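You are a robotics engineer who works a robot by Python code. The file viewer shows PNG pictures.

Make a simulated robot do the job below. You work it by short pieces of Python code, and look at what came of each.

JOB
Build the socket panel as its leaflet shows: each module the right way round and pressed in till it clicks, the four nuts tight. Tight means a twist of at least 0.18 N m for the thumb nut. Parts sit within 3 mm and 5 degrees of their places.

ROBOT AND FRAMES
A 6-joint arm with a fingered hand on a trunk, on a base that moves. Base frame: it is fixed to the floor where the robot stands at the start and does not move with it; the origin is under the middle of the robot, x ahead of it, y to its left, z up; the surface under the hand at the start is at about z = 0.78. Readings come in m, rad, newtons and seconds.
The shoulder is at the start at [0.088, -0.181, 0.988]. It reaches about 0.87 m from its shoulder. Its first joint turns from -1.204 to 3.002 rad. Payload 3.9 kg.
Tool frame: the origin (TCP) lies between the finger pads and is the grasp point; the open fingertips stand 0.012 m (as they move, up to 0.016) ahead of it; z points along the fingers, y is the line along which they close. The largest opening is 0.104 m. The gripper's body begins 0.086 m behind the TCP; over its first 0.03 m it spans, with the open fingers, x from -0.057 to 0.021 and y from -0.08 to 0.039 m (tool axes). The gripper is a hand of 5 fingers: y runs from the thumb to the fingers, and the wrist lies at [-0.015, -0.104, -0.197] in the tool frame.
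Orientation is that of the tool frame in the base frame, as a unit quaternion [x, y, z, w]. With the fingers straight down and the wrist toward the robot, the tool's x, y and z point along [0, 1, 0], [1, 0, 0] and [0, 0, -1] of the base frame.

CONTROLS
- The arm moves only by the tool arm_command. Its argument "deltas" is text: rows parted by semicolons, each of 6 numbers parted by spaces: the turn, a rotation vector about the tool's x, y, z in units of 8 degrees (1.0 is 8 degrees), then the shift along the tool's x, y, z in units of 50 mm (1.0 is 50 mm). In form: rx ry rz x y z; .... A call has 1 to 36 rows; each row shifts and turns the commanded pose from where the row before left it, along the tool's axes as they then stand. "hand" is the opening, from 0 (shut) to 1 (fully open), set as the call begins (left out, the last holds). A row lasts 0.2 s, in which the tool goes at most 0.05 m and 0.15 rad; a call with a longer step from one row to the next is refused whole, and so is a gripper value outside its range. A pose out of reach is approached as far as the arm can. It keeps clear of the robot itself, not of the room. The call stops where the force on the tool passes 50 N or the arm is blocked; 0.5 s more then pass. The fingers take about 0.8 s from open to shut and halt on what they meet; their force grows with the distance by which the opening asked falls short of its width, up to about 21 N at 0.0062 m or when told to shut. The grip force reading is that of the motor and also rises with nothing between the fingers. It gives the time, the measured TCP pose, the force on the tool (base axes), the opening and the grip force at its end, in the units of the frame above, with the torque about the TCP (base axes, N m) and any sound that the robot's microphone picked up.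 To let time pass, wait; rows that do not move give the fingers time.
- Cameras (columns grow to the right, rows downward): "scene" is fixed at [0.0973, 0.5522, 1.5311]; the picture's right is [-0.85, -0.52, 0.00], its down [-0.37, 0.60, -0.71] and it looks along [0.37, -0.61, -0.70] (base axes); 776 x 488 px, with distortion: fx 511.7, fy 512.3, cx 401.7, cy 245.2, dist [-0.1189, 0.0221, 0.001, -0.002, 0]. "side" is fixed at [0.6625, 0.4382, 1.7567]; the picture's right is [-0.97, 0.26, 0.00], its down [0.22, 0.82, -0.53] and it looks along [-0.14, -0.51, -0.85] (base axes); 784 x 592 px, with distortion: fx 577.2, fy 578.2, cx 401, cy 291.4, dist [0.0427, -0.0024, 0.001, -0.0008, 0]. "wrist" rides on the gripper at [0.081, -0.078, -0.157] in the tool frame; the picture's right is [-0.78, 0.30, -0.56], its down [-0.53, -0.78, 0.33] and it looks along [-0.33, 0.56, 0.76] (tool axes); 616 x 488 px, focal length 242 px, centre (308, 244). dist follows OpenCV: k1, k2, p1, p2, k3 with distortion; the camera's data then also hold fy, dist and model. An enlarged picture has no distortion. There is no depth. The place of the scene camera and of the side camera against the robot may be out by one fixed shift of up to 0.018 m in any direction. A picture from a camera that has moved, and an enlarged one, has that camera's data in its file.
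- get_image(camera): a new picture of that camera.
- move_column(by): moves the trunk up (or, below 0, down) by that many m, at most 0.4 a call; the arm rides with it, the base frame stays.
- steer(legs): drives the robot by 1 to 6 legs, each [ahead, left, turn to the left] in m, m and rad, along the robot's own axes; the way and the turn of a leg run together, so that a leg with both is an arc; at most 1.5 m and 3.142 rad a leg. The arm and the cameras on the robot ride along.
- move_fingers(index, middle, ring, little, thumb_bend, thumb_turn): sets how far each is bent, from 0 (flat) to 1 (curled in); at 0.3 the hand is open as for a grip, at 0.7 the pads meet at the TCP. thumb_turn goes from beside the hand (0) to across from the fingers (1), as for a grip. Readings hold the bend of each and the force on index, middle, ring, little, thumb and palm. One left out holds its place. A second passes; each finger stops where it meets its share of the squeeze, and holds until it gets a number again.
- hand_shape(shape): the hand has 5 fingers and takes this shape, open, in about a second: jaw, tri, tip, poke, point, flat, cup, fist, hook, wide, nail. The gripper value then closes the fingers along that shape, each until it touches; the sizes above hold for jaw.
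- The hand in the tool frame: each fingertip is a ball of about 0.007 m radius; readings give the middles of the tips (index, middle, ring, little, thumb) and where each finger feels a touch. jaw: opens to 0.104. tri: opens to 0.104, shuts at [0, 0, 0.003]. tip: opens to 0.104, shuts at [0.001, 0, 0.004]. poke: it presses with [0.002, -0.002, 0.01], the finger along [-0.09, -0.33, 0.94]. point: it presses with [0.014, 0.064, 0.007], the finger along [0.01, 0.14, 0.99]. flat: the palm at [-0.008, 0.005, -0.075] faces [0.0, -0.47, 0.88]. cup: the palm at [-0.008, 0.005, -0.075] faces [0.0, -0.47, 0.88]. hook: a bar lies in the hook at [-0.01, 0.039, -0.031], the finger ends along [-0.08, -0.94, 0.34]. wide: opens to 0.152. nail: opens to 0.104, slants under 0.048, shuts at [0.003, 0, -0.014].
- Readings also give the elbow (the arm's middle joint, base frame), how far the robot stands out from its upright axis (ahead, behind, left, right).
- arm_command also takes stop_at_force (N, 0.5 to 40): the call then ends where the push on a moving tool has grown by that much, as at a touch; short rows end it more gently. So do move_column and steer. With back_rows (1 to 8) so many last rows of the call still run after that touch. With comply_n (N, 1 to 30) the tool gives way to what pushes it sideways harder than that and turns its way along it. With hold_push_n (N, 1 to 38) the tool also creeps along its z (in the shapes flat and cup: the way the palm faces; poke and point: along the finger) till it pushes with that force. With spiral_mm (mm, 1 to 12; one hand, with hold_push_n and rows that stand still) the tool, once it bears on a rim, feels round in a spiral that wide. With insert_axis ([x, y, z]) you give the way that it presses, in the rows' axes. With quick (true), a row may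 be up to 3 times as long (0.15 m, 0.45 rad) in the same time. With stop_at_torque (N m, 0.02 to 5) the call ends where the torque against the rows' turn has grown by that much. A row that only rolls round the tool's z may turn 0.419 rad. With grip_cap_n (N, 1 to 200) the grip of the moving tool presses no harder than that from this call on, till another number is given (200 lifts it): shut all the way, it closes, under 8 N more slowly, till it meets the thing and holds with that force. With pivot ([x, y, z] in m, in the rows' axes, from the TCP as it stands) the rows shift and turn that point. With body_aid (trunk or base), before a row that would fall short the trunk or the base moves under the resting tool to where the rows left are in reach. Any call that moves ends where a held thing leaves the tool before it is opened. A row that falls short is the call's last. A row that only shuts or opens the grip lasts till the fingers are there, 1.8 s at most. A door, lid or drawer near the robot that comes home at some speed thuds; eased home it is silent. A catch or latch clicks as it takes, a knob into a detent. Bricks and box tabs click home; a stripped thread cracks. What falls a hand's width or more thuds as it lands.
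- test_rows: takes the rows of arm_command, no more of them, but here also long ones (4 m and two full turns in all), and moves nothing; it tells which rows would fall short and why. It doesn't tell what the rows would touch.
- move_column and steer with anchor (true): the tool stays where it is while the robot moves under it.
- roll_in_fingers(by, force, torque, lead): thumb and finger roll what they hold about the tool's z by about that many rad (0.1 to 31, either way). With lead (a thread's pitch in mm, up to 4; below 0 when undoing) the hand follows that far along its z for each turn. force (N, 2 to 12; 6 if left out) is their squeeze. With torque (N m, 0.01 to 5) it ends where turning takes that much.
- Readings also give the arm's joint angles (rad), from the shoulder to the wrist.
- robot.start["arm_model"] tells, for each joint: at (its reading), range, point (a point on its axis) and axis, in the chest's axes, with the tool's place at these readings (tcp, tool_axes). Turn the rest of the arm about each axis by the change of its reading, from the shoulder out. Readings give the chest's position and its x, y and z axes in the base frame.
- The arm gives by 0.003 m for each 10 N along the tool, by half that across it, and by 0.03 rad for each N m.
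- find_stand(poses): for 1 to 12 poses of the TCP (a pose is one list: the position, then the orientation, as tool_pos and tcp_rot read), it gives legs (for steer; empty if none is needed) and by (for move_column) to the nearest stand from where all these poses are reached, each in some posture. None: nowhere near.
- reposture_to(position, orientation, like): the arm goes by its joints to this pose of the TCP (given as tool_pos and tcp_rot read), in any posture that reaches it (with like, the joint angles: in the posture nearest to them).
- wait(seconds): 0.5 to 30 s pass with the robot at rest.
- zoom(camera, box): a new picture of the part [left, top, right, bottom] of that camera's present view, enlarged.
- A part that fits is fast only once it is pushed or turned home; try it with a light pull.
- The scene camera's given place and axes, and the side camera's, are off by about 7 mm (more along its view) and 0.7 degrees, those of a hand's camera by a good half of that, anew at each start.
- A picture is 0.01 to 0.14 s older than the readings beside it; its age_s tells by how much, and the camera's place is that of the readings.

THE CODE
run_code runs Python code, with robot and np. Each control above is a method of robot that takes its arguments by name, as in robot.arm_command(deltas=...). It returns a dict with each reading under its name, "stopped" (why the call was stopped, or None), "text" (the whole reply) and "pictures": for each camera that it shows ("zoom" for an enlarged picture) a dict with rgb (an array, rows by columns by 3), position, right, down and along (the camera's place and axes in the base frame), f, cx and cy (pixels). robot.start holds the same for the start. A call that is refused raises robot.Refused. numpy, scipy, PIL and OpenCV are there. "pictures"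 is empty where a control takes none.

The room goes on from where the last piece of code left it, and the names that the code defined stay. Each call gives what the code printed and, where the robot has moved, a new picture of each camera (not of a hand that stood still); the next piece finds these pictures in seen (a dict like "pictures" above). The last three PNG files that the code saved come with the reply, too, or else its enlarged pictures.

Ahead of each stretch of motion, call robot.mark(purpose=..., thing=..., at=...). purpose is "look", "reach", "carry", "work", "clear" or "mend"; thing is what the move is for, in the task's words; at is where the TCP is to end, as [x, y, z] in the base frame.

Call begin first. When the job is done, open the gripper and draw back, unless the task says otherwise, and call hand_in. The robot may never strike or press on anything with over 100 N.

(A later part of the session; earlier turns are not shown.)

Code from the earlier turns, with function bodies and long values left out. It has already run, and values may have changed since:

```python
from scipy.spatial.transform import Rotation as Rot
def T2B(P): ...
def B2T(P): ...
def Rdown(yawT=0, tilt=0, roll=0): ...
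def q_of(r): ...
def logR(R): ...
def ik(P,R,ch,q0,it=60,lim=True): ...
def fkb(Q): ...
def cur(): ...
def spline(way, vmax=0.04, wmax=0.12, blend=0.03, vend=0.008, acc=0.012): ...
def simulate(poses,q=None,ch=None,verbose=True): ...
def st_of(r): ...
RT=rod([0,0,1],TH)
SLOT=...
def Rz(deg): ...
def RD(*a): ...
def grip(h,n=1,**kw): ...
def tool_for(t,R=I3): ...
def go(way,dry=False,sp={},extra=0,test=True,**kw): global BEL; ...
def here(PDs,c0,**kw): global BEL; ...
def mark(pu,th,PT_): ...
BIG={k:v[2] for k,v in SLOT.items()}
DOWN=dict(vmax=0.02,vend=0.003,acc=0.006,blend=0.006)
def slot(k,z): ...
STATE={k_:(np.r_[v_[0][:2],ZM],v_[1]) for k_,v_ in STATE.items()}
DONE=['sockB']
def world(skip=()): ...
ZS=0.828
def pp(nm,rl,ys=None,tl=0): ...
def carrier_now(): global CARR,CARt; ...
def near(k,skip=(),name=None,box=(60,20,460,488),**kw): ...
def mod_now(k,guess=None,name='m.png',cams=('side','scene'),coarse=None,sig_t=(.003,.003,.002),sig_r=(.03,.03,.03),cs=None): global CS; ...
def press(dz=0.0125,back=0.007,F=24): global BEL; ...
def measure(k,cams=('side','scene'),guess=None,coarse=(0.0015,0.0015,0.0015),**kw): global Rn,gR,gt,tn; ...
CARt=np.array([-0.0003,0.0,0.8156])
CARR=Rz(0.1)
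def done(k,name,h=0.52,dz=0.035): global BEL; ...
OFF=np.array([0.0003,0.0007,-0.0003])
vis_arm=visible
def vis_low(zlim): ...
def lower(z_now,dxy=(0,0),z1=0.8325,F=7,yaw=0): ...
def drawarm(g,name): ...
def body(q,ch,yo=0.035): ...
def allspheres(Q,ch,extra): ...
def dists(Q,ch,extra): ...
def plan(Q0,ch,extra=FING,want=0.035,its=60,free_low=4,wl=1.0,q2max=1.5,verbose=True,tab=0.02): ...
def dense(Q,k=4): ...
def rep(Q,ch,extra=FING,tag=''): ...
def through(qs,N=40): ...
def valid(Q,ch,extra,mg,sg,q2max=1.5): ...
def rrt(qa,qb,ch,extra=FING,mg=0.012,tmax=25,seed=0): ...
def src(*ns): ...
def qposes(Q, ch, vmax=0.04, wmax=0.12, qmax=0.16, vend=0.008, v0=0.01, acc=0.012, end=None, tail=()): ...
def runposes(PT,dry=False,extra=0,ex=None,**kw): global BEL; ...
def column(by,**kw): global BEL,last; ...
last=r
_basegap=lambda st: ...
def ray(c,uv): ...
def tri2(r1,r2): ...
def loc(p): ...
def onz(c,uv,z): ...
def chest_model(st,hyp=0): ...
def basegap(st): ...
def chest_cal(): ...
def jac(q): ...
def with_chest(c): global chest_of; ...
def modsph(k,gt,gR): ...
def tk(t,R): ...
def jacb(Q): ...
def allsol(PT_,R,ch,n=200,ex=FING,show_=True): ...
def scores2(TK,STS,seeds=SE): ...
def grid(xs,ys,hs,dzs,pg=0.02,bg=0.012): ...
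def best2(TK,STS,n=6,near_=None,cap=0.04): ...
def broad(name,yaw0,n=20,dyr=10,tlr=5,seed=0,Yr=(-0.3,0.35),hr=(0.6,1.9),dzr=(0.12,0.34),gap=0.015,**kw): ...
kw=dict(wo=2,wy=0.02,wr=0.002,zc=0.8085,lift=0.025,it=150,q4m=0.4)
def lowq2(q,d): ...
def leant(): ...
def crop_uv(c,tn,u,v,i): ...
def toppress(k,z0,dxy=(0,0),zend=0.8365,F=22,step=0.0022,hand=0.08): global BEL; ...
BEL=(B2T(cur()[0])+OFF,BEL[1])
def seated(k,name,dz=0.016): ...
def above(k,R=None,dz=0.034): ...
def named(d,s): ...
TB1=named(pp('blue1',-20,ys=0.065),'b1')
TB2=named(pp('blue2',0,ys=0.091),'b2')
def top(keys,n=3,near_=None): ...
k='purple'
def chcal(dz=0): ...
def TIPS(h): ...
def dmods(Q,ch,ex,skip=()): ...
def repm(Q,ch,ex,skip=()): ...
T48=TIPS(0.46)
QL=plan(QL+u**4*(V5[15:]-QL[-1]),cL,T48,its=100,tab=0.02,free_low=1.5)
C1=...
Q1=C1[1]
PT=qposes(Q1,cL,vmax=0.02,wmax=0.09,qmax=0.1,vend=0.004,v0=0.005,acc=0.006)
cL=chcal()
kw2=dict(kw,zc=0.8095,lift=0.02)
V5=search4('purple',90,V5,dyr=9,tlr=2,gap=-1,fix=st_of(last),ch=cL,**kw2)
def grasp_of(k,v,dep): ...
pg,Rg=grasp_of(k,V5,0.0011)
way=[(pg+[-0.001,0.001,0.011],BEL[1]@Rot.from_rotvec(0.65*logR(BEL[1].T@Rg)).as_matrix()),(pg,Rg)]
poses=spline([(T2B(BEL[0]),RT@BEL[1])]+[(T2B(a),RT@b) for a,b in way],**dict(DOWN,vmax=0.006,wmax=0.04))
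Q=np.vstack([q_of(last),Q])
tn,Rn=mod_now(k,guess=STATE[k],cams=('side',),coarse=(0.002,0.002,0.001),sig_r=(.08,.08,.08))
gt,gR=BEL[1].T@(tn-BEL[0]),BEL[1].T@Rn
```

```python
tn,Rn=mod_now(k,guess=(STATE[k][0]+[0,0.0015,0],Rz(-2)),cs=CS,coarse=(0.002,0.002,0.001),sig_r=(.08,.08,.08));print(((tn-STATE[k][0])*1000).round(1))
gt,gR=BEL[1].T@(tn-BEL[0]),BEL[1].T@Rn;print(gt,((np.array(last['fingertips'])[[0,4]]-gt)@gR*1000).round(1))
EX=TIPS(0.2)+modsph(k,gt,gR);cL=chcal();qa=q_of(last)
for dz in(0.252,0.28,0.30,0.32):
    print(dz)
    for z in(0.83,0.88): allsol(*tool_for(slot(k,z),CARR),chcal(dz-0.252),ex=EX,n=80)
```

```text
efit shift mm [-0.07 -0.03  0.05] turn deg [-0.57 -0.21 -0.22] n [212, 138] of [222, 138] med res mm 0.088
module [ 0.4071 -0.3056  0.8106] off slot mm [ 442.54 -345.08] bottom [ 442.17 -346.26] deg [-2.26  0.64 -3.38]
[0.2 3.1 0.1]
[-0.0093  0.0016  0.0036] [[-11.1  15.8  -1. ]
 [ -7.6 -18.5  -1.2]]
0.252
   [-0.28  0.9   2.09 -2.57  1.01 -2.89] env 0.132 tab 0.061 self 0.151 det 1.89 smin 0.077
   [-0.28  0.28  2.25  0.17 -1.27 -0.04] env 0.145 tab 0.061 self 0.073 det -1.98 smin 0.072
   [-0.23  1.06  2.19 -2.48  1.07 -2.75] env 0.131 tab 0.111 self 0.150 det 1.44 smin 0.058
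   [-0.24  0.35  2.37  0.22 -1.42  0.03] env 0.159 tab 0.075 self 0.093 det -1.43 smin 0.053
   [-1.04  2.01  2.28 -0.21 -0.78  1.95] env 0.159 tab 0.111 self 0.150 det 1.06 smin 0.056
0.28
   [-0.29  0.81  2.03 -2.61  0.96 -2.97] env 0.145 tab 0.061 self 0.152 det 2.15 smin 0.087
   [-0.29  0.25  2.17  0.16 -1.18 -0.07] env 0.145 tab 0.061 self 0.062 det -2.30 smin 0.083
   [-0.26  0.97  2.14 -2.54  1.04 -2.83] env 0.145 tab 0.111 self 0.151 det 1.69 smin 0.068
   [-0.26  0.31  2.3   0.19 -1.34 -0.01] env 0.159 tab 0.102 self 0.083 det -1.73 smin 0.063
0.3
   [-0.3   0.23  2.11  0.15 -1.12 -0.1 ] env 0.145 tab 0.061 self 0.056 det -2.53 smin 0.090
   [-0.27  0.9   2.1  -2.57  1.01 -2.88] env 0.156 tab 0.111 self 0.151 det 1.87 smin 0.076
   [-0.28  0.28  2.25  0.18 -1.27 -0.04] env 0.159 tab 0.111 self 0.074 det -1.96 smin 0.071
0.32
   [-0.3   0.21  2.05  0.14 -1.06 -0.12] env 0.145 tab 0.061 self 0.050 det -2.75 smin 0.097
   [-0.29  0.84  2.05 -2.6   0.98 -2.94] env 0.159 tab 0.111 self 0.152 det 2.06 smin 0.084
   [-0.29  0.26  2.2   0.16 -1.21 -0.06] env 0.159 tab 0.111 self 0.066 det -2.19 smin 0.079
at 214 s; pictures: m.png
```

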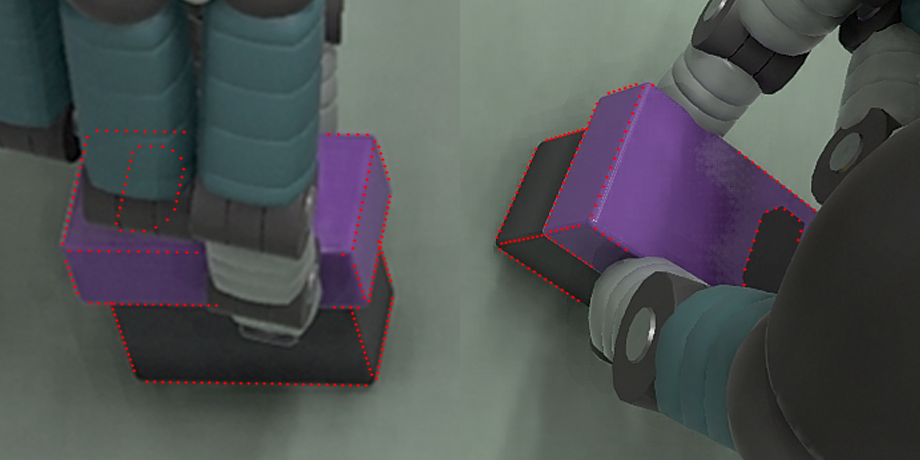

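```python
TKb={**TB1,**TB2,'pr':((*SLOT['purple'][:2],0.845),Rdown(0))}
for dz in(0.252,0.30):
    STS=grid(np.arange(-0.60,-0.40,0.025),np.arange(-0.18,0.15,0.04),np.arange(0.8,1.5,0.1),[dz]);print(dz,len(STS));best2(TKb,STS,3)
qe,e=ik(T2B(tool_for(slot(k,0.882),CARR)[0]),RT@tool_for(slot(k,0.882),CARR)[1],cL,[-0.24,0.35,2.37,0.22,-1.42,0.03]);print(e)
qh,e=ik(T2B(BEL[0]+[-0.001,0.003,0.012]),RT@BEL[1]@Rot.from_rotvec([0.03,0,0.03]).as_matrix(),cL,qa);print(qh.round(2),e)
Q0=through([qh,V5[15:],QL[41],QL[39],QL[36],QL[30],QL[26],QL[22],QL[16],QL[10],qe],56)
QO=plan(Q0,cL,EX,free_low=5,tab=0.02,its=120,want=0.032);repm(QO,cL,EX,skip=(k,))
e,t_,sf,tp=dists(QO,cL,EX);print(np.c_[QO,tp,e.min(1),t_.min(1),jacb(QO)[1]].round(3)[[0,1,2,3,4,5,6,8,10,14,18,22,26,30,36,42,48,55]])
```

```text
0.252 486
[-0.55   0.02   1.     0.252] 0.024 {'b1p': 0.032, 'b1pu': 0.031, 'b1s': 0.039, 'b1u': 0.024, 'b2p': 0.03, 'b2pu': 0.032, 'b2s': 0.061, 'b2u': 0.047, 'pr': 0.037}
[-0.525 -0.06   1.1    0.252] 0.018 {'b1p': 0.033, 'b1pu': 0.031, 'b1s': 0.027, 'b1u': 0.018, 'b2p': 0.034, 'b2pu': 0.032, 'b2s': 0.054, 'b2u': 0.041, 'pr': 0.047}
[-0.5   -0.02   1.1    0.252] 0.015 {'b1p': 0.033, 'b1pu': 0.031, 'b1s': 0.028, 'b1u': 0.015, 'b2p': 0.022, 'b2pu': 0.024, 'b2s': 0.052, 'b2u': 0.038, 'pr': 0.029}
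0.3 486
[-0.525 -0.02   1.1    0.3  ] 0.031 {'b1p': 0.033, 'b1pu': 0.031, 'b1s': 0.046, 'b1u': 0.035, 'b2p': 0.038, 'b2pu': 0.037, 'b2s': 0.076, 'b2u': 0.063, 'pr': 0.057}
[-0.525  0.02   1.2    0.3  ] 0.026 {'b1p': 0.033, 'b1pu': 0.031, 'b1s': 0.043, 'b1u': 0.027, 'b2p': 0.026, 'b2pu': 0.028, 'b2s': 0.058, 'b2u': 0.04, 'pr': 0.028}
[-0.525 -0.06   1.2    0.3  ] 0.026 {'b1p': 0.03, 'b1pu': 0.031, 'b1s': 0.041, 'b1u': 0.026, 'b2p': 0.048, 'b2pu': 0.048, 'b2s': 0.075, 'b2u': 0.058, 'pr': 0.059}
8.715255482948126e-09
[-0.82  1.4   0.56  2.86 -0.95 -1.81] 0.03913638684783407
cost 0.611 env 0.015 at 0.00 sph 30 table -0.030 self 0.094 jm 0.00 q2max 1.52 q4min 0.56 |q6|min 0.95 len 0.78
{'sockA': (0.027, 0.96), 'sockB': (0.03, 0.96), 'sw1': (0.026, 0.96)}
[[-0.816  1.395  0.559  2.862 -0.949 -1.805  0.399 -0.329  0.823  0.015 -0.03   0.017]
 [-0.758  1.469  0.701  2.551 -0.977 -1.871  0.398 -0.299  0.833  0.017 -0.019  0.016]
 [-0.687  1.511  0.836  2.27  -1.03  -1.903  0.397 -0.273  0.845  0.015 -0.007  0.013]
 [-0.601  1.519  0.937  2.05  -1.097 -1.9    0.396 -0.25   0.857  0.02   0.005  0.011]
 [-0.52   1.51   1.003  1.899 -1.156 -1.876  0.395 -0.232  0.868  0.025  0.015  0.011]
 [-0.449  1.496  1.044  1.802 -1.203 -1.841  0.394 -0.216  0.876  0.03   0.023  0.011]
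 [-0.384  1.481  1.07   1.735 -1.24  -1.799  0.393 -0.202  0.883  0.032  0.031  0.012]
 [-0.264  1.449  1.097  1.648 -1.297 -1.704  0.389 -0.176  0.895  0.031  0.043  0.013]
 [-0.15   1.415  1.107  1.588 -1.34  -1.6    0.385 -0.153  0.906  0.031  0.054  0.016]
 [ 0.062  1.336  1.108  1.48  -1.396 -1.375  0.376 -0.106  0.923  0.031  0.071  0.022]
 [ 0.25   1.242  1.098  1.361 -1.422 -1.141  0.366 -0.058  0.933  0.032  0.081  0.028]
 [ 0.41   1.142  1.088  1.225 -1.439 -0.914  0.353 -0.01   0.942  0.03   0.089  0.035]
 [ 0.496  1.042  1.14   1.072 -1.471 -0.725  0.329  0.032  0.946  0.028  0.092  0.043]
 [ 0.443  0.966  1.324  0.933 -1.534 -0.597  0.288  0.053  0.939  0.031  0.086  0.054]
 [ 0.272  0.878  1.661  0.758 -1.609 -0.437  0.213  0.059  0.923  0.035  0.071  0.062]
 [ 0.103  0.77   1.962  0.575 -1.618 -0.288  0.133  0.058  0.91   0.053  0.058  0.058]
 [-0.056  0.619  2.201  0.393 -1.564 -0.141  0.051  0.051  0.9    0.093  0.026  0.052]
 [-0.234  0.354  2.377  0.224 -1.43   0.035 -0.045  0.038  0.884  0.16   0.01   0.053]]
at 214 s; pictures: none, as the robot has not moved
```

```python
Q0=through([V5[15:],QL[41],QL[39],QL[36],QL[30],QL[26],QL[22],QL[16],QL[10],qe],56)
QO=plan(Q0,cL,EX,free_low=4,tab=0.02,its=120,want=0.032)
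Qa=np.vstack([np.linspace(qa,V5[15:],5)[:-1],QO]);rep(Qa,cL,EX);repm(Qa,cL,EX,skip=(k,))
# lowest corner of the held module over the table
def lowest(Q,ch,k):
    p,R,_,_=fkb(Q);w=0.023 if BIG[k] else 0.01;c=np.array([[x,y,-0.032] for x in(-0.019,0.019) for y in(-w,w)])@gR.T+gt
    return B2T((c@R.transpose(0,2,1)+p[:,None])@ch[1].T+ch[0])[...,2].min(1)
print((lowest(Qa,cL,k)[:14]-0.7785).round(4))
e,t_,sf,tp=dists(Qa,cL,EX);print(np.c_[Qa,tp,e.min(1),t_.min(1),jacb(Qa)[1]].round(3)[[0,2,4,5,6,7,8,10,14,18]])
with_chest(cL);PT=qposes(Qa,cL,vmax=0.035,v0=0.004,acc=0.005,vend=0.008);print(len(PT));runposes(PT,ex=EX,dry=True);with_chest(None)
```

```text
cost 0.498 env 0.018 at 0.01 sph 18 table -0.021 self 0.094 jm 0.14 q2max 1.51 q4min 0.55 |q6|min 0.90 len 0.81
 env 0.018 at 0.08 sph 18 table -0.040 self 0.094 jm 0.14 q2max 1.51 q4min 0.40 |q6|min 0.90 len 0.83
{'sockA': (0.028, 0.97), 'sockB': (0.032, 0.97), 'sw1': (0.027, 0.97), 'green': (0.019, 0.14)}
[-0.0004  0.0054  0.0104  0.0145  0.0178  0.0252  0.0355  0.0449  0.0516  0.0565  0.0613  0.0669  0.0732  0.0802]
[[-0.483  1.292  0.4    2.662 -1.07  -1.813  0.397 -0.307  0.813  0.018 -0.04   0.011]
 [-0.563  1.342  0.473  2.661 -1.061 -1.821  0.399 -0.304  0.824  0.019 -0.029  0.014]
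 [-0.643  1.392  0.547  2.66  -1.051 -1.829  0.397 -0.3    0.832  0.018 -0.021  0.015]
 [-0.658  1.442  0.645  2.695 -1.007 -1.944  0.399 -0.254  0.84   0.018 -0.013  0.017]
 [-0.648  1.483  0.717  2.713 -0.972 -2.033  0.4   -0.213  0.851  0.019 -0.003  0.017]
 [-0.612  1.504  0.768  2.708 -0.945 -2.091  0.4   -0.178  0.86   0.02   0.007  0.016]
 [-0.561  1.507  0.808  2.679 -0.923 -2.124  0.399 -0.151  0.867  0.023  0.014  0.017]
 [-0.467  1.501  0.881  2.566 -0.897 -2.144  0.396 -0.114  0.877  0.027  0.024  0.018]
 [-0.299  1.494  0.99   2.266 -0.95  -2.09   0.393 -0.074  0.904  0.03   0.051  0.017]
 [-0.105  1.459  1.053  2.003 -1.06  -1.926  0.391 -0.046  0.935  0.03   0.083  0.018]]
35
rows 35 ikerr 0.0000 clear board/wedge/wall/table [0.019 0.019 0.017 0.06 ] self 0.094 jmargin 0.14 maxdq 0.16 |q6|min 0.90 qend [-0.23  0.35  2.38  0.22 -1.43  0.03]
 env 0.017 at 0.16 sph 18 table -0.040 self 0.094 jm 0.14 q2max 1.50 q4min 0.40 |q6|min 0.90 len 0.83
35 every row is in reach
at 214 s; pictures: scene, wrist, side
```

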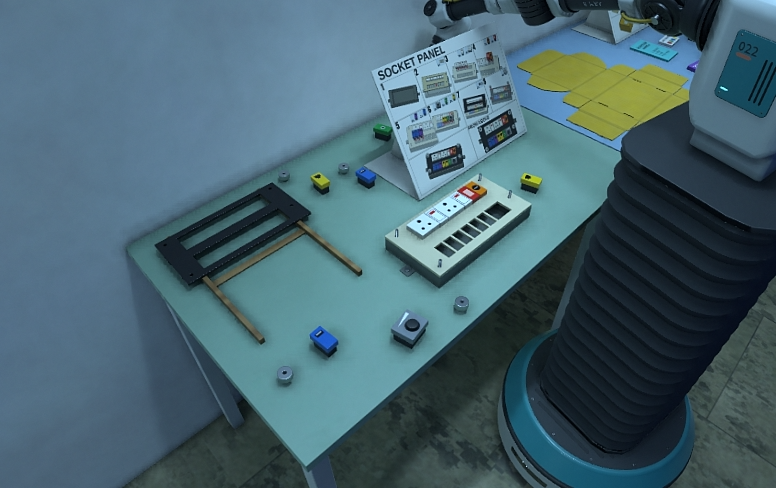

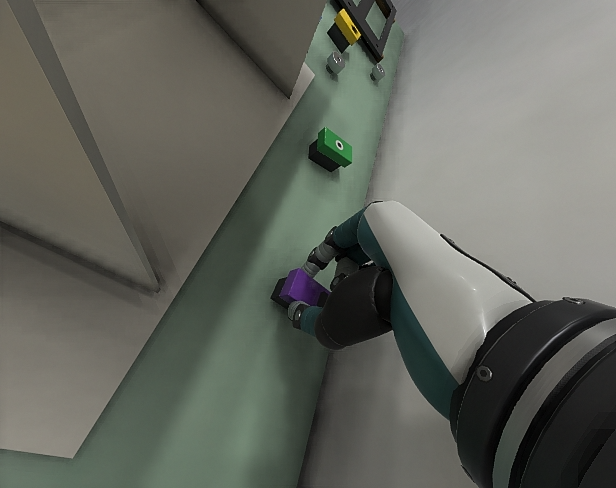

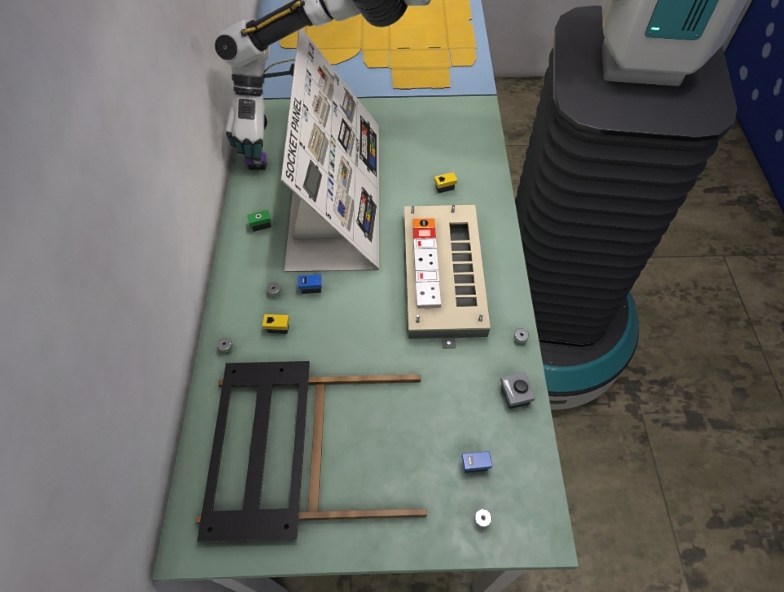

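```python
mark('carry','purple module',slot(k,ZS+0.003))
with_chest(cL);r=runposes(qposes(Qa[:15],cL,vmax=0.02,wmax=0.09,qmax=0.11,v0=0.004,acc=0.005,vend=0.015),ex=EX);leant();assert r['stopped'] is None and r['finger forces'][0]>10
BEL=(B2T(cur()[0])+OFF*0.5,BEL[1]);cL=chcal();with_chest(cL)
u=np.linspace(0,1,len(Qa)-14)[:,None];Qb=Qa[14:]+(1-u)**4*(q_of(last)-Qa[14]);rep(Qb,cL,EX)
r=runposes(qposes(Qb,cL,vmax=0.036,vend=0.006,end=tool_for(slot(k,0.878),CARR)),ex=EX);with_chest(None);leant()
carrier_now()
here(world((k,)),CARt,box=(0,100,460,488),sig_r=(.003,)*3,coarse=(0.006,0.006,0.005))
tn,Rn=mod_now(k,coarse=(0.0015,0.0015,0.0015));print('old',gt,np.degrees(logR(gR.T@BEL[1].T@Rn)));gt,gR=BEL[1].T@(tn-BEL[0]),BEL[1].T@Rn;print(gt)
```

```text
rows 17 ikerr 0.0000 clear board/wedge/wall/table [0.018 0.019 0.018 0.06 ] self 0.241 jmargin 0.15 maxdq 0.10 |q6|min 0.90 qend [-0.3   1.49  0.99  2.27 -0.95 -2.09]
 env 0.017 at 0.32 sph 18 table -0.040 self 0.240 jm 0.15 q2max 1.51 q4min 0.40 |q6|min 0.90 len 0.26
t 218.4 stop None T [ 0.3925 -0.0695  0.9041] F [-0.6, -0.6, -0.4] M [-0.04, 0.0, -0.02] w 0.0199 ff [19.6, 0.0, 0.0, 0.0, 19.5, 0.0]
   touch : [[0.0012, 0.0139, 0.0033], None, None, None, [0.0033, -0.0124, 0.003]]
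   stops so far : 2
   read-bel mm [-2.6  3.   1.6] deg [ 0.14 -0.05  0.13] q [-0.36  1.53  1.    2.35 -0.91 -2.12]
['stops so far: 2']
 env 0.028 at 0.03 sph 30 table 0.011 self 0.094 jm 0.14 q2max 1.53 q4min 1.00 |q6|min 0.91 len 0.56
rows 22 ikerr 0.0000 clear board/wedge/wall/table [0.028 0.053 0.031 0.077] self 0.093 jmargin 0.14 maxdq 0.15 |q6|min 0.95 qend [-0.25  0.35  2.37  0.22 -1.41  0.03]
 env 0.028 at 0.07 sph 30 table 0.006 self 0.093 jm 0.14 q2max 1.53 q4min 1.00 |q6|min 0.91 len 0.56
t 223.3 stop None T [-0.0454  0.0357  0.8814] F [-0.6, 0.0, 0.0] M [-0.04, 0.02, -0.01] w 0.0181 ff [20.4, 0.1, 0.1, 0.1, 20.4, 0.0]
   touch : [[0.0011, 0.012, 0.0044], None, None, None, [-0.0004, -0.0131, 0.0025]]
   stops so far : 2
   read-bel mm [-2.1 -3.2  2. ] deg [0.16 0.21 0.04] q [-0.26  0.36  2.38  0.22 -1.4   0.04]
['stops so far: 2']
efit shift mm [-0.23  0.1  -0.22] turn deg [-0.03 -0.08 -0.09] n [345, 384] of [414, 414] med res mm 0.116
carrier [0.0004 0.0006 0.8156] -0.030140632383311477
efit shift mm [0.39 0.27 0.06] turn deg [-0.1  -0.07 -0.1 ] n [1290] of [1366] med res mm 0.189
tool [-0.0453  0.035   0.8804] off mm [ 0.1 -0.7 -1. ] rot vs down [-4.98 -6.05 91.02] roff [ 0.07 -0.03  0.11]
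efit shift mm [0.09 0.13 0.02] turn deg [-0.7  -0.15 -0.69] n [132, 178, 134] of [149, 179, 135] med res mm 0.140
module [-0.0364  0.0351  0.8778] off slot mm [-0.75 -4.51] bottom [-1.33 -3.95] deg [ 1.01  1.14 -4.74]
old [-0.0093  0.0016  0.0036] [ 0.7933  0.9523 -4.9835]
[-0.0086 -0.0001  0.0036]
at 223 s; pictures: scene, wrist, side, m.png
```

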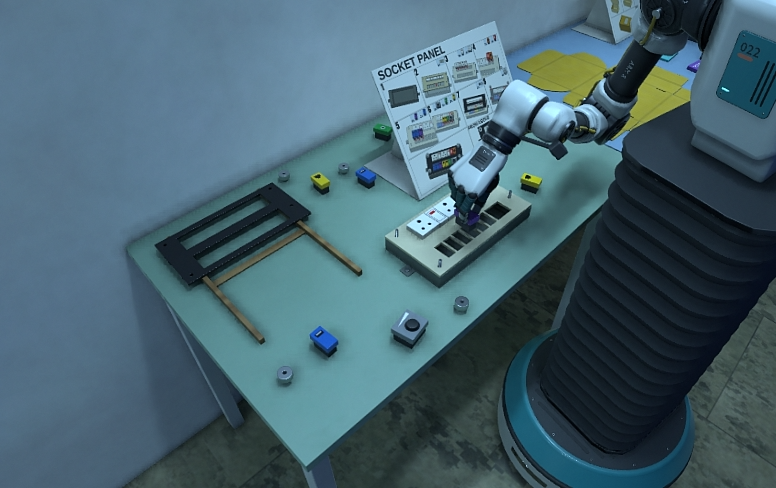

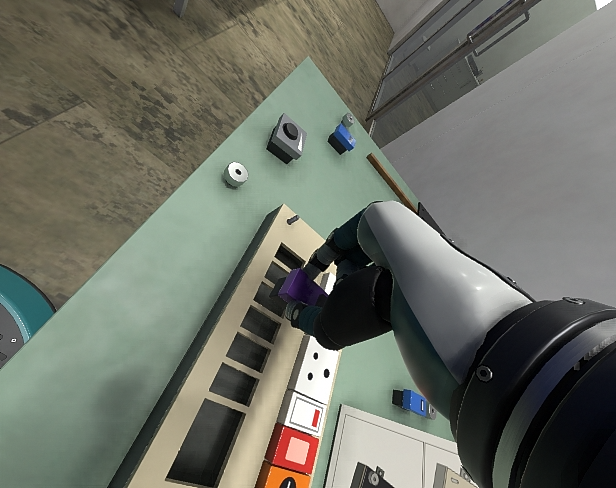

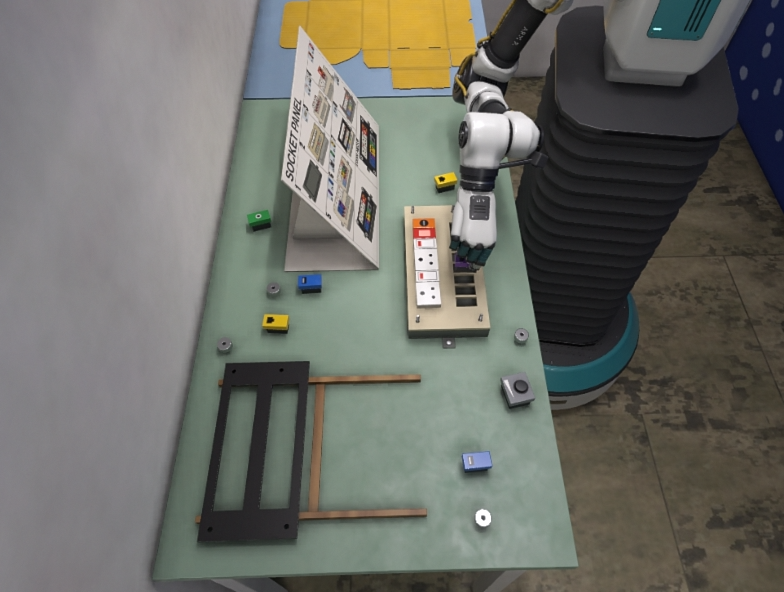

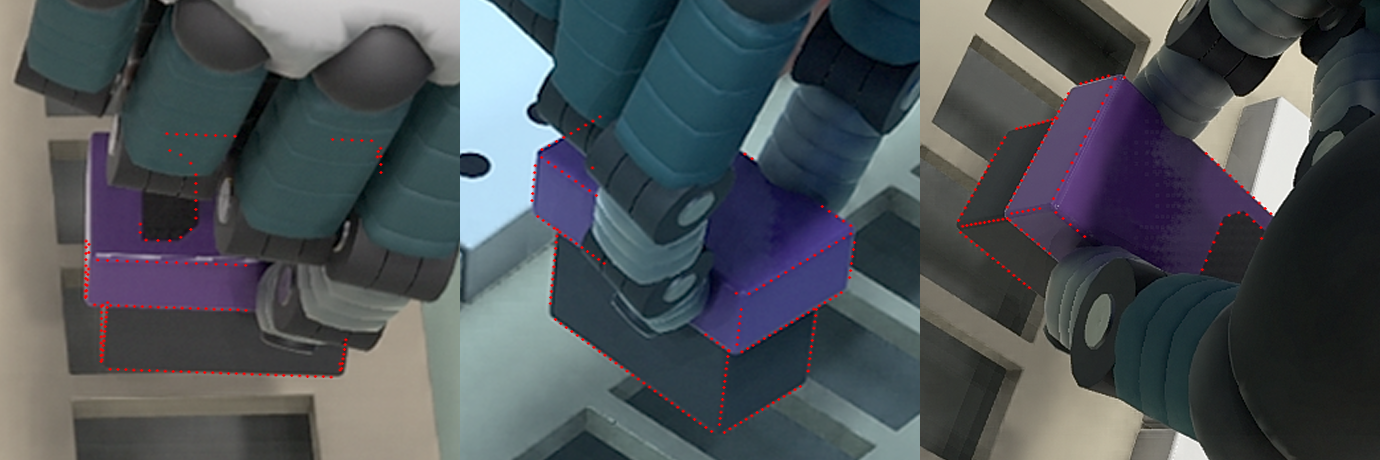

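```python
CARt=np.array([0.0006,0.0005,0.8156]);CARR=Rz(0.05)
for q_ in DONE: STATE[q_]=(slot(q_,ZS),CARR)
go([tool_for(slot(k,0.864),CARR),tool_for(slot(k,0.8500),CARR)],sp=dict(vmax=0.012,wmax=0.06,vend=0.003,acc=0.005,blend=0.008),extra=1)
measure(k)
```

```text
rows 4 ikerr 0.0000 clear board/wedge/wall/table [0.188 0.207 0.463 0.083] self 0.097 jmargin 0.17 maxdq 0.05 |q6|min 1.30 qend [-0.28  0.37  2.29  0.27 -1.3  -0.06]
t 224.4 stop None T [-0.046   0.0394  0.8518] F [-0.8, 0.6, -0.4] M [-0.01, 0.0, -0.03] w 0.0181 ff [20.4, 0.0, 0.0, 0.0, 20.4, 0.1]
   touch : [[0.0016, 0.0123, 0.0039], None, None, None, [0.0005, -0.0134, 0.0037]]
   stops so far : 2
   read-bel mm [-1.5  0.1 -1.6] deg [-0.27  0.08  0.04]
efit shift mm [ 0.14  0.1  -0.49] turn deg [ 0.04  0.35 -0.06] n [264] of [326] med res mm 0.070
tool [-0.0449  0.0389  0.8525] off mm [ 1.1 -0.5  0.7] rot vs down [-6.9  -6.52 96.01] roff [ 0.09 -0.4   0.11]
efit shift mm [ 0.29  0.6  -1.01] turn deg [-1.05 -1.81 -0.81] n [105, 178, 131] of [131, 196, 138] med res mm 0.243
module [-0.0358  0.0397  0.8498] off slot mm [-0.38  0.26] bottom [-1.2   1.02] deg [1.45 1.57 0.18]
at 224 s; pictures: scene, wrist, side, m.png
```

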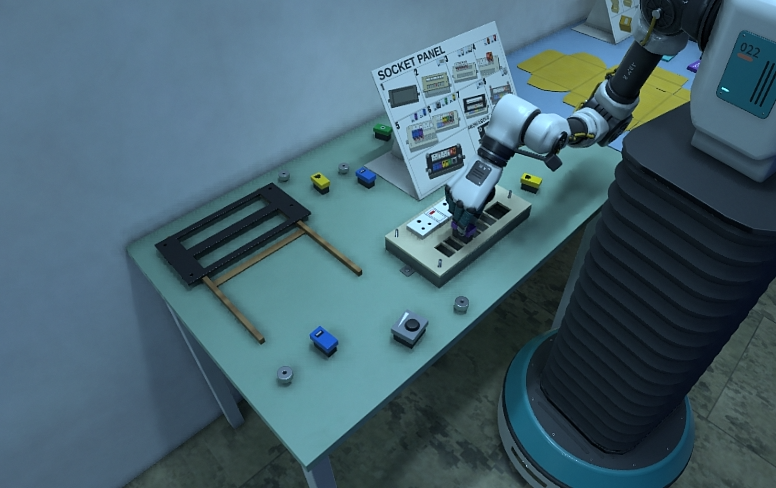

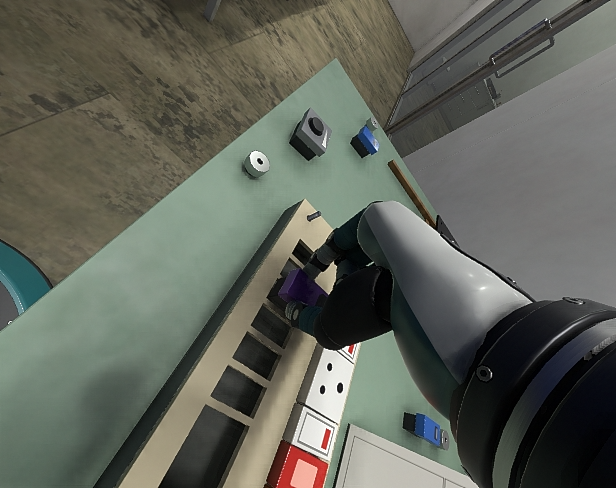

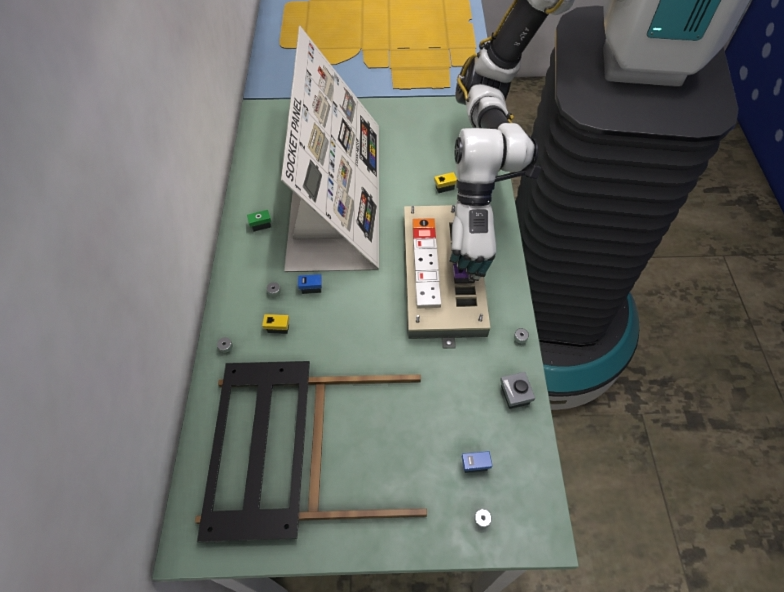

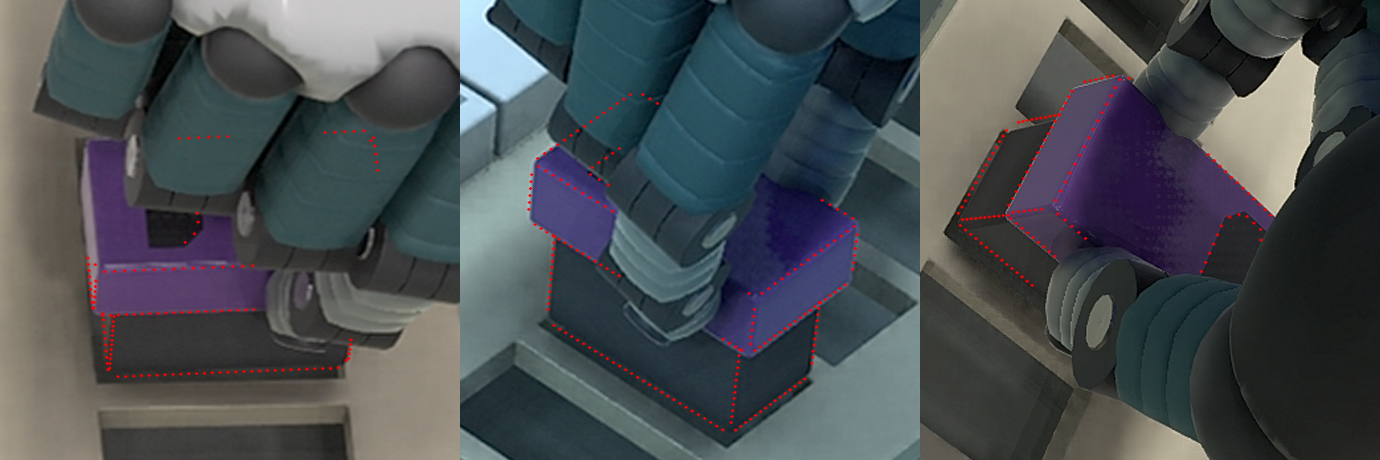

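```python
def vis_head(c,P,k,t,R,fingers=True): return vis_arm(c,P,k,t,R,fingers)&(((P-t)@R)[:,2]>-0.0125)
visible=vis_head
tn,Rn=mod_now(k,guess=(slot(k,0.8498)+[-0.0005,0.0001,0],CARR),cs=CS,sig_r=(.01,.01,.02));gt,gR=BEL[1].T@(tn-BEL[0]),BEL[1].T@Rn;print(gt)
visible=vis_arm
```

```text
efit shift mm [ 0.36  0.48 -1.04] turn deg [ 0.43 -0.28 -0.12] n [64, 108, 83] of [73, 114, 84] med res mm 0.217
module [-0.0359  0.0398  0.8499] off slot mm [-0.46  0.37] bottom [-1.17  0.77] deg [0.76 1.35 0.15]
[-0.0086 -0.      0.0039]
at 224 s; pictures: m.png
```

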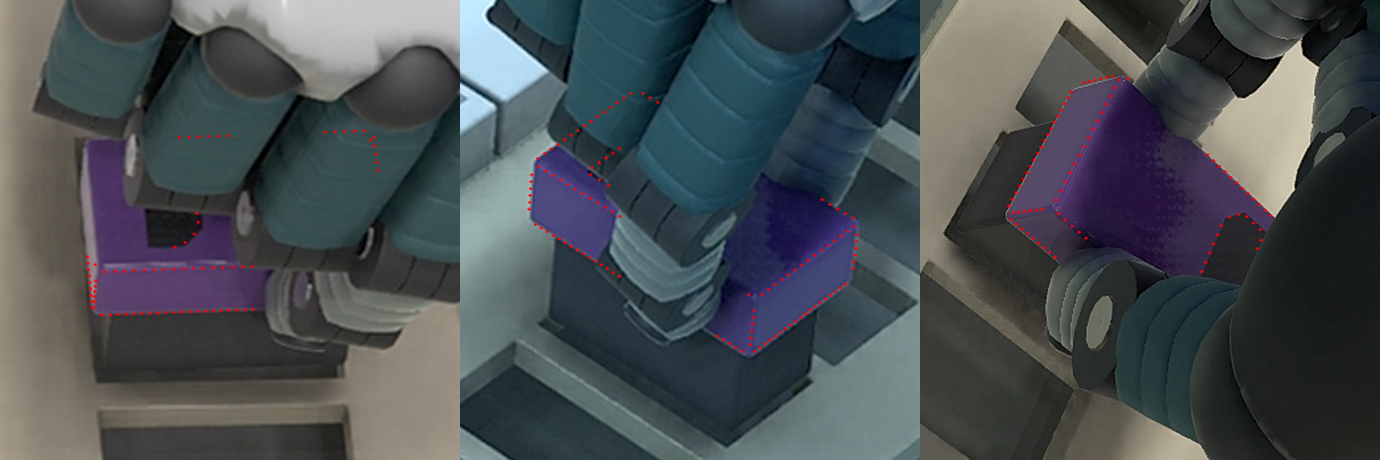

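```python
mark('work','purple module',slot(k,ZS+0.003))
r=lower(tn[2],(0.0009,-0.0004),F=9);leant()
measure(k,guess=(slot(k,0.8335 if r['stopped'] is None else 0.846),CARR),coarse=(0.001,0.001,0.003))
```

```text
rows 7 ikerr 0.0000 clear board/wedge/wall/table [0.18  0.211 0.464 0.078] self 0.090 jmargin 0.23 maxdq 0.01 |q6|min 1.26 qend [-0.28  0.34  2.25  0.25 -1.26 -0.1 ]
t 226.1 stop None T [-0.0457  0.0393  0.8375] F [-0.9, 0.5, 3.1] M [0.0, 0.02, -0.03] w 0.0185 ff [21.1, 0.0, 0.0, 0.1, 20.9, 0.0]
   touch : [[-0.0005, 0.0126, 0.0043], None, None, None, [0.0007, -0.0131, 0.0024]]
   stops so far : 2
   read-bel mm [-0.7  0.3  3.1] deg [ 0.16  0.32 -0.1 ]
['stops so far: 2']
efit shift mm [-0.98 -1.17 -1.38] turn deg [ 0.03  0.07 -0.1 ] n [243] of [289] med res mm 0.079
tool [-0.0445  0.0383  0.8372] off mm [ 1.2 -1.  -0.3] rot vs down [-6.32 -6.27 95.99] roff [0.02 0.2  0.06]
efit shift mm [ 0.49  0.19 -0.81] turn deg [ 1.13 -0.52  0.44] n [56, 122, 88] of [75, 129, 91] med res mm 0.249
module [-0.0355  0.0391  0.8353] off slot mm [-0.06 -0.41] bottom [-0.72  1.72] deg [4.08 1.23 0.51]
at 226 s; pictures: scene, wrist, side, m.png
```

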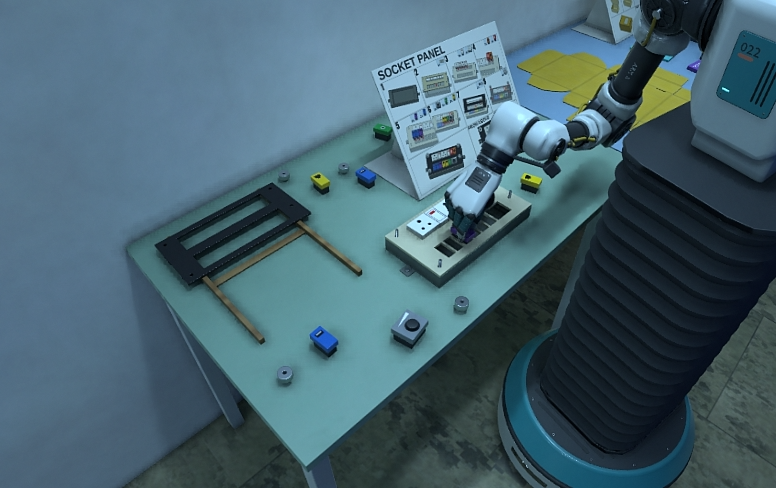

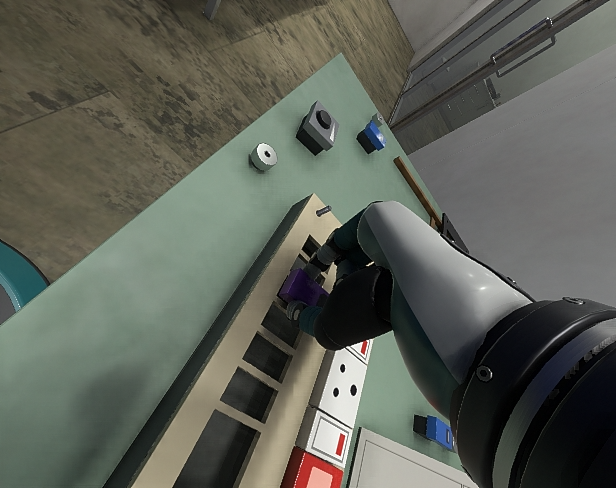

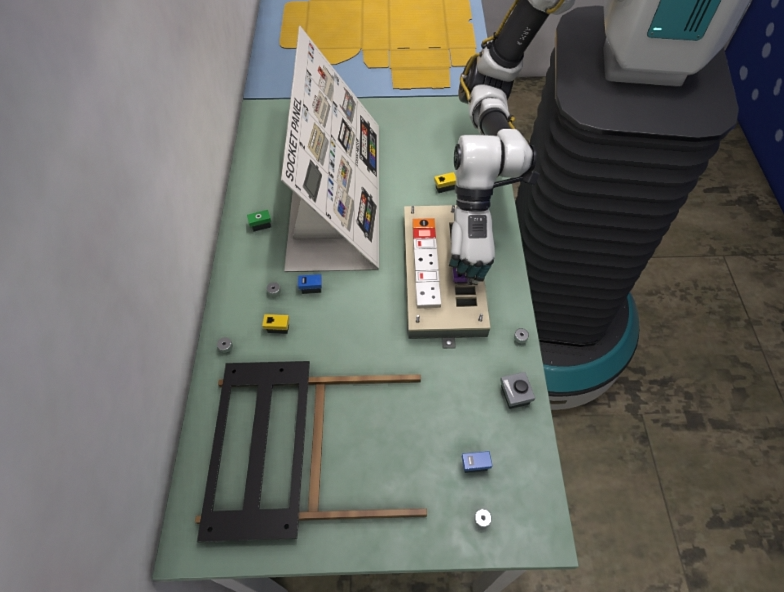

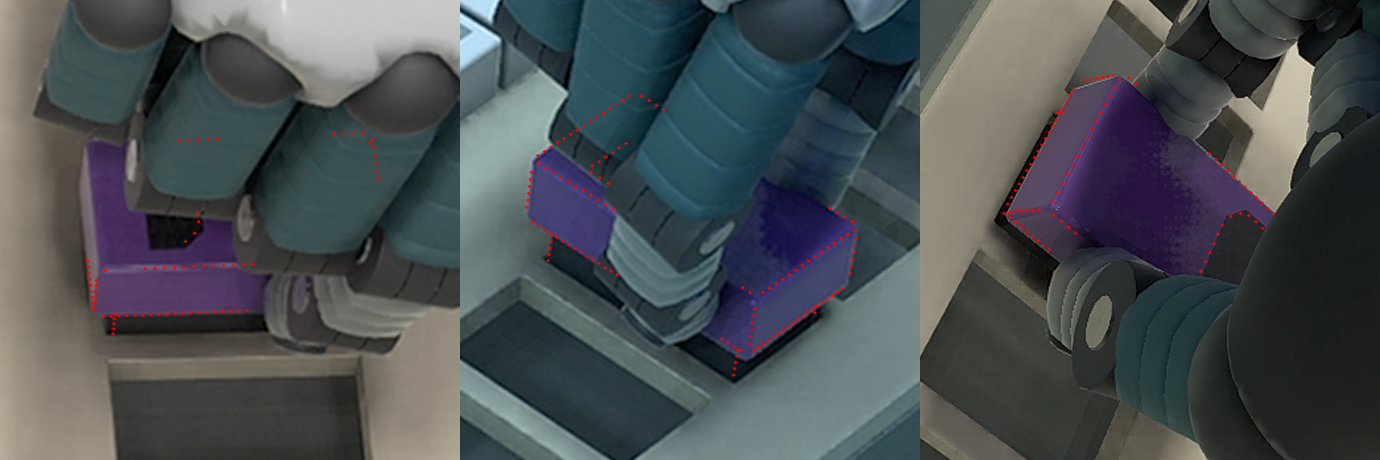

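```python
print(press(dz=0.016,back=0.008));leant()
visible=vis_head;measure(k,guess=(slot(k,0.8285),CARR),coarse=(0.001,0.001,0.003),sig_r=(.02,.04,.02));visible=vis_arm
```

```text
t 229.1 stop None T [-0.0438  0.0402  0.8299] F [-0.4, 1.9, 3.4] M [0.02, 0.0, 0.0] w 0.0199 ff [21.2, 0.1, 0.0, 0.0, 19.5, 0.0]
   touch : [[0.0012, 0.0126, 0.0029], None, None, None, [0.0006, -0.0132, 0.0041]]
   heard : snap
   stops so far : 2
snap
['heard: snap', 'stops so far: 2']
efit shift mm [0.19 0.97 0.86] turn deg [ 0.04 -0.27 -0.02] n [241] of [284] med res mm 0.100
tool [-0.0441  0.0386  0.8295] off mm [-0.3 -1.6 -0.4] rot vs down [-6.34 -6.15 95.99] roff [-0.07  0.26  0.06]
efit shift mm [ 0.63  0.31 -1.15] turn deg [ 0.01 -1.66  1.27] n [62, 107, 82] of [69, 117, 83] med res mm 0.166
module [-0.0351  0.0395  0.828 ] off slot mm [0.36 0.02] bottom [0.01 0.31] deg [0.55 0.66 0.81]
at 229 s; pictures: scene, wrist, side, m.png
```

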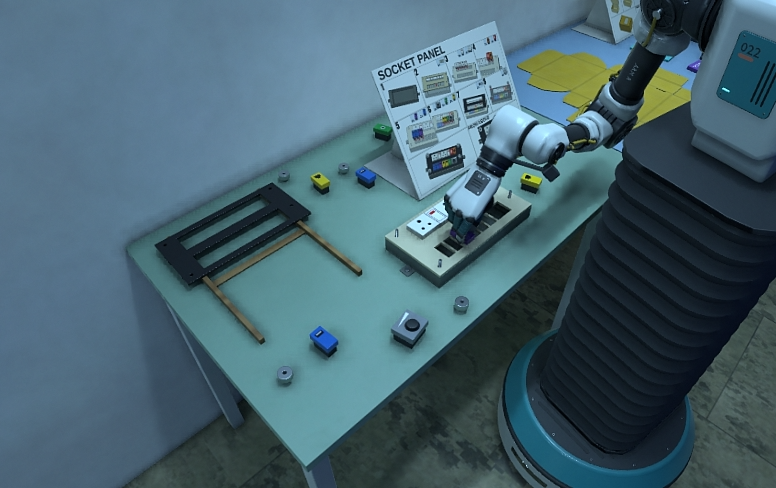

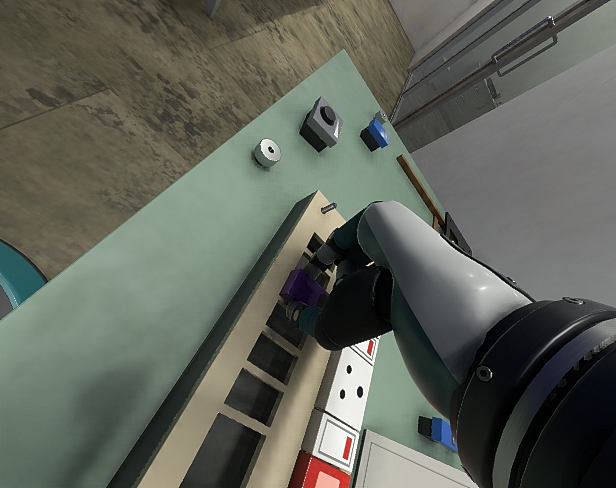

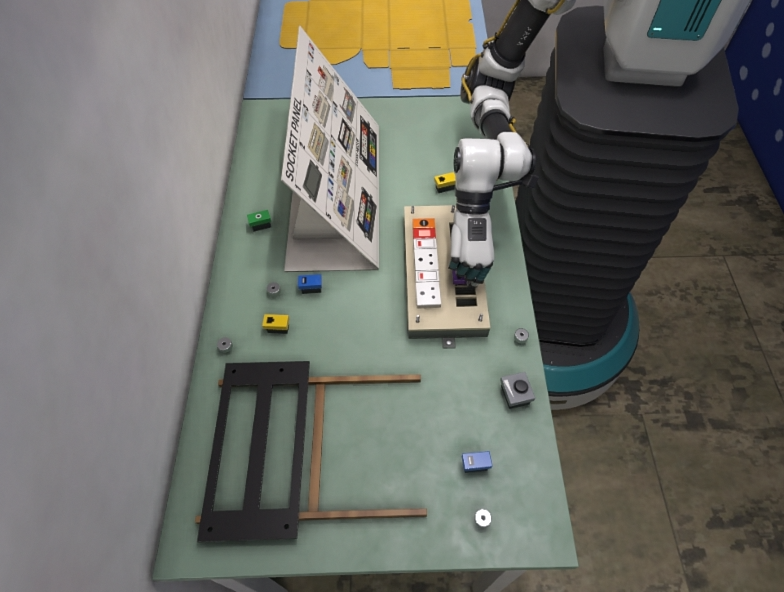

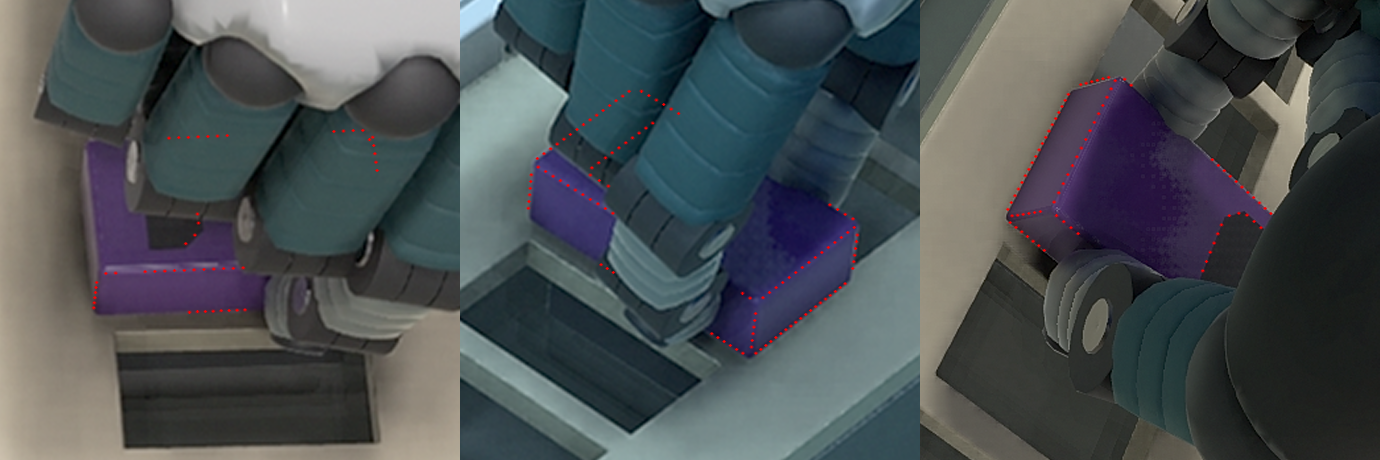

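```python
done(k,'purple module',h=0.32,dz=0.045);leant()
STS=grid(np.arange(-0.62,-0.48,0.02),np.arange(-0.08,0.14,0.03),np.arange(0.8,1.25,0.05),[0.252]);print(len(STS))
for y1,y2 in((0.065,0.091),(0.091,0.065)):
  for rl in(-18,):
    print(y1,rl);best2({**named(pp('blue1',rl,ys=y1),'b1'),**named(pp('blue2',0,ys=y2),'b2')},STS,3)
```

```text
t 230.8 stop None T [-0.0434  0.0402  0.8297] F [-0.8, 0.3, -0.9] M [0.0, 0.0, -0.04] w 0.0359 ff [0.0, 0.0, 0.0, 0.1, 0.0, 0.0]
   mean force : [-0.25, 0.2, 0.47]
   stops so far : 2
   tips [[0.0, 0.0238, 0.0042], [-0.0093, -0.0045, -0.0477], [0.0003, -0.0255, 0.0034]] gripF 0.1
rows 3 ikerr 0.0000 clear board/wedge/wall/table [0.184 0.201 0.458 0.083] self 0.096 jmargin 0.17 maxdq 0.05 |q6|min 1.28 qend [-0.26  0.42  2.35  0.31 -1.36 -0.01]
t 232.0 stop None T [-0.0445  0.0394  0.8722] F [0.0, -0.5, 0.4] M [0.02, 0.06, 0.0] w 0.0359 ff [0.0, 0.0, 0.0, 0.0, 0.0, 0.0]
   stops so far : 2
   read-bel mm [-0.7 -0.8 -3.7] deg [-0.27 -0.32 -0.08]
['stops so far: 2']
576
0.065 -18
[-0.56   0.04   1.     0.252] 0.025 {'b1p': 0.027, 'b1pu': 0.025, 'b1s': 0.042, 'b1u': 0.025, 'b2p': 0.028, 'b2pu': 0.029, 'b2s': 0.058, 'b2u': 0.044}
[-0.54   0.01   1.     0.252] 0.025 {'b1p': 0.027, 'b1pu': 0.025, 'b1s': 0.041, 'b1u': 0.025, 'b2p': 0.029, 'b2pu': 0.028, 'b2s': 0.061, 'b2u': 0.048}
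[-0.54  -0.02   1.     0.252] 0.025 {'b1p': 0.027, 'b1pu': 0.025, 'b1s': 0.031, 'b1u': 0.028, 'b2p': 0.027, 'b2pu': 0.025, 'b2s': 0.058, 'b2u': 0.048}
0.091 -18
[-0.54   0.01   1.     0.252] 0.025 {'b1p': 0.027, 'b1pu': 0.025, 'b1s': 0.034, 'b1u': 0.028, 'b2p': 0.029, 'b2pu': 0.028, 'b2s': 0.053, 'b2u': 0.039}
[-0.56   0.04   1.     0.252] 0.025 {'b1p': 0.027, 'b1pu': 0.025, 'b1s': 0.042, 'b1u': 0.026, 'b2p': 0.028, 'b2pu': 0.029, 'b2s': 0.047, 'b2u': 0.029}
[-0.54  -0.02   1.05   0.252] 0.024 {'b1p': 0.027, 'b1pu': 0.025, 'b1s': 0.033, 'b1u': 0.024, 'b2p': 0.034, 'b2pu': 0.032, 'b2s': 0.058, 'b2u': 0.043}
at 232 s; pictures: scene, wrist, side
```

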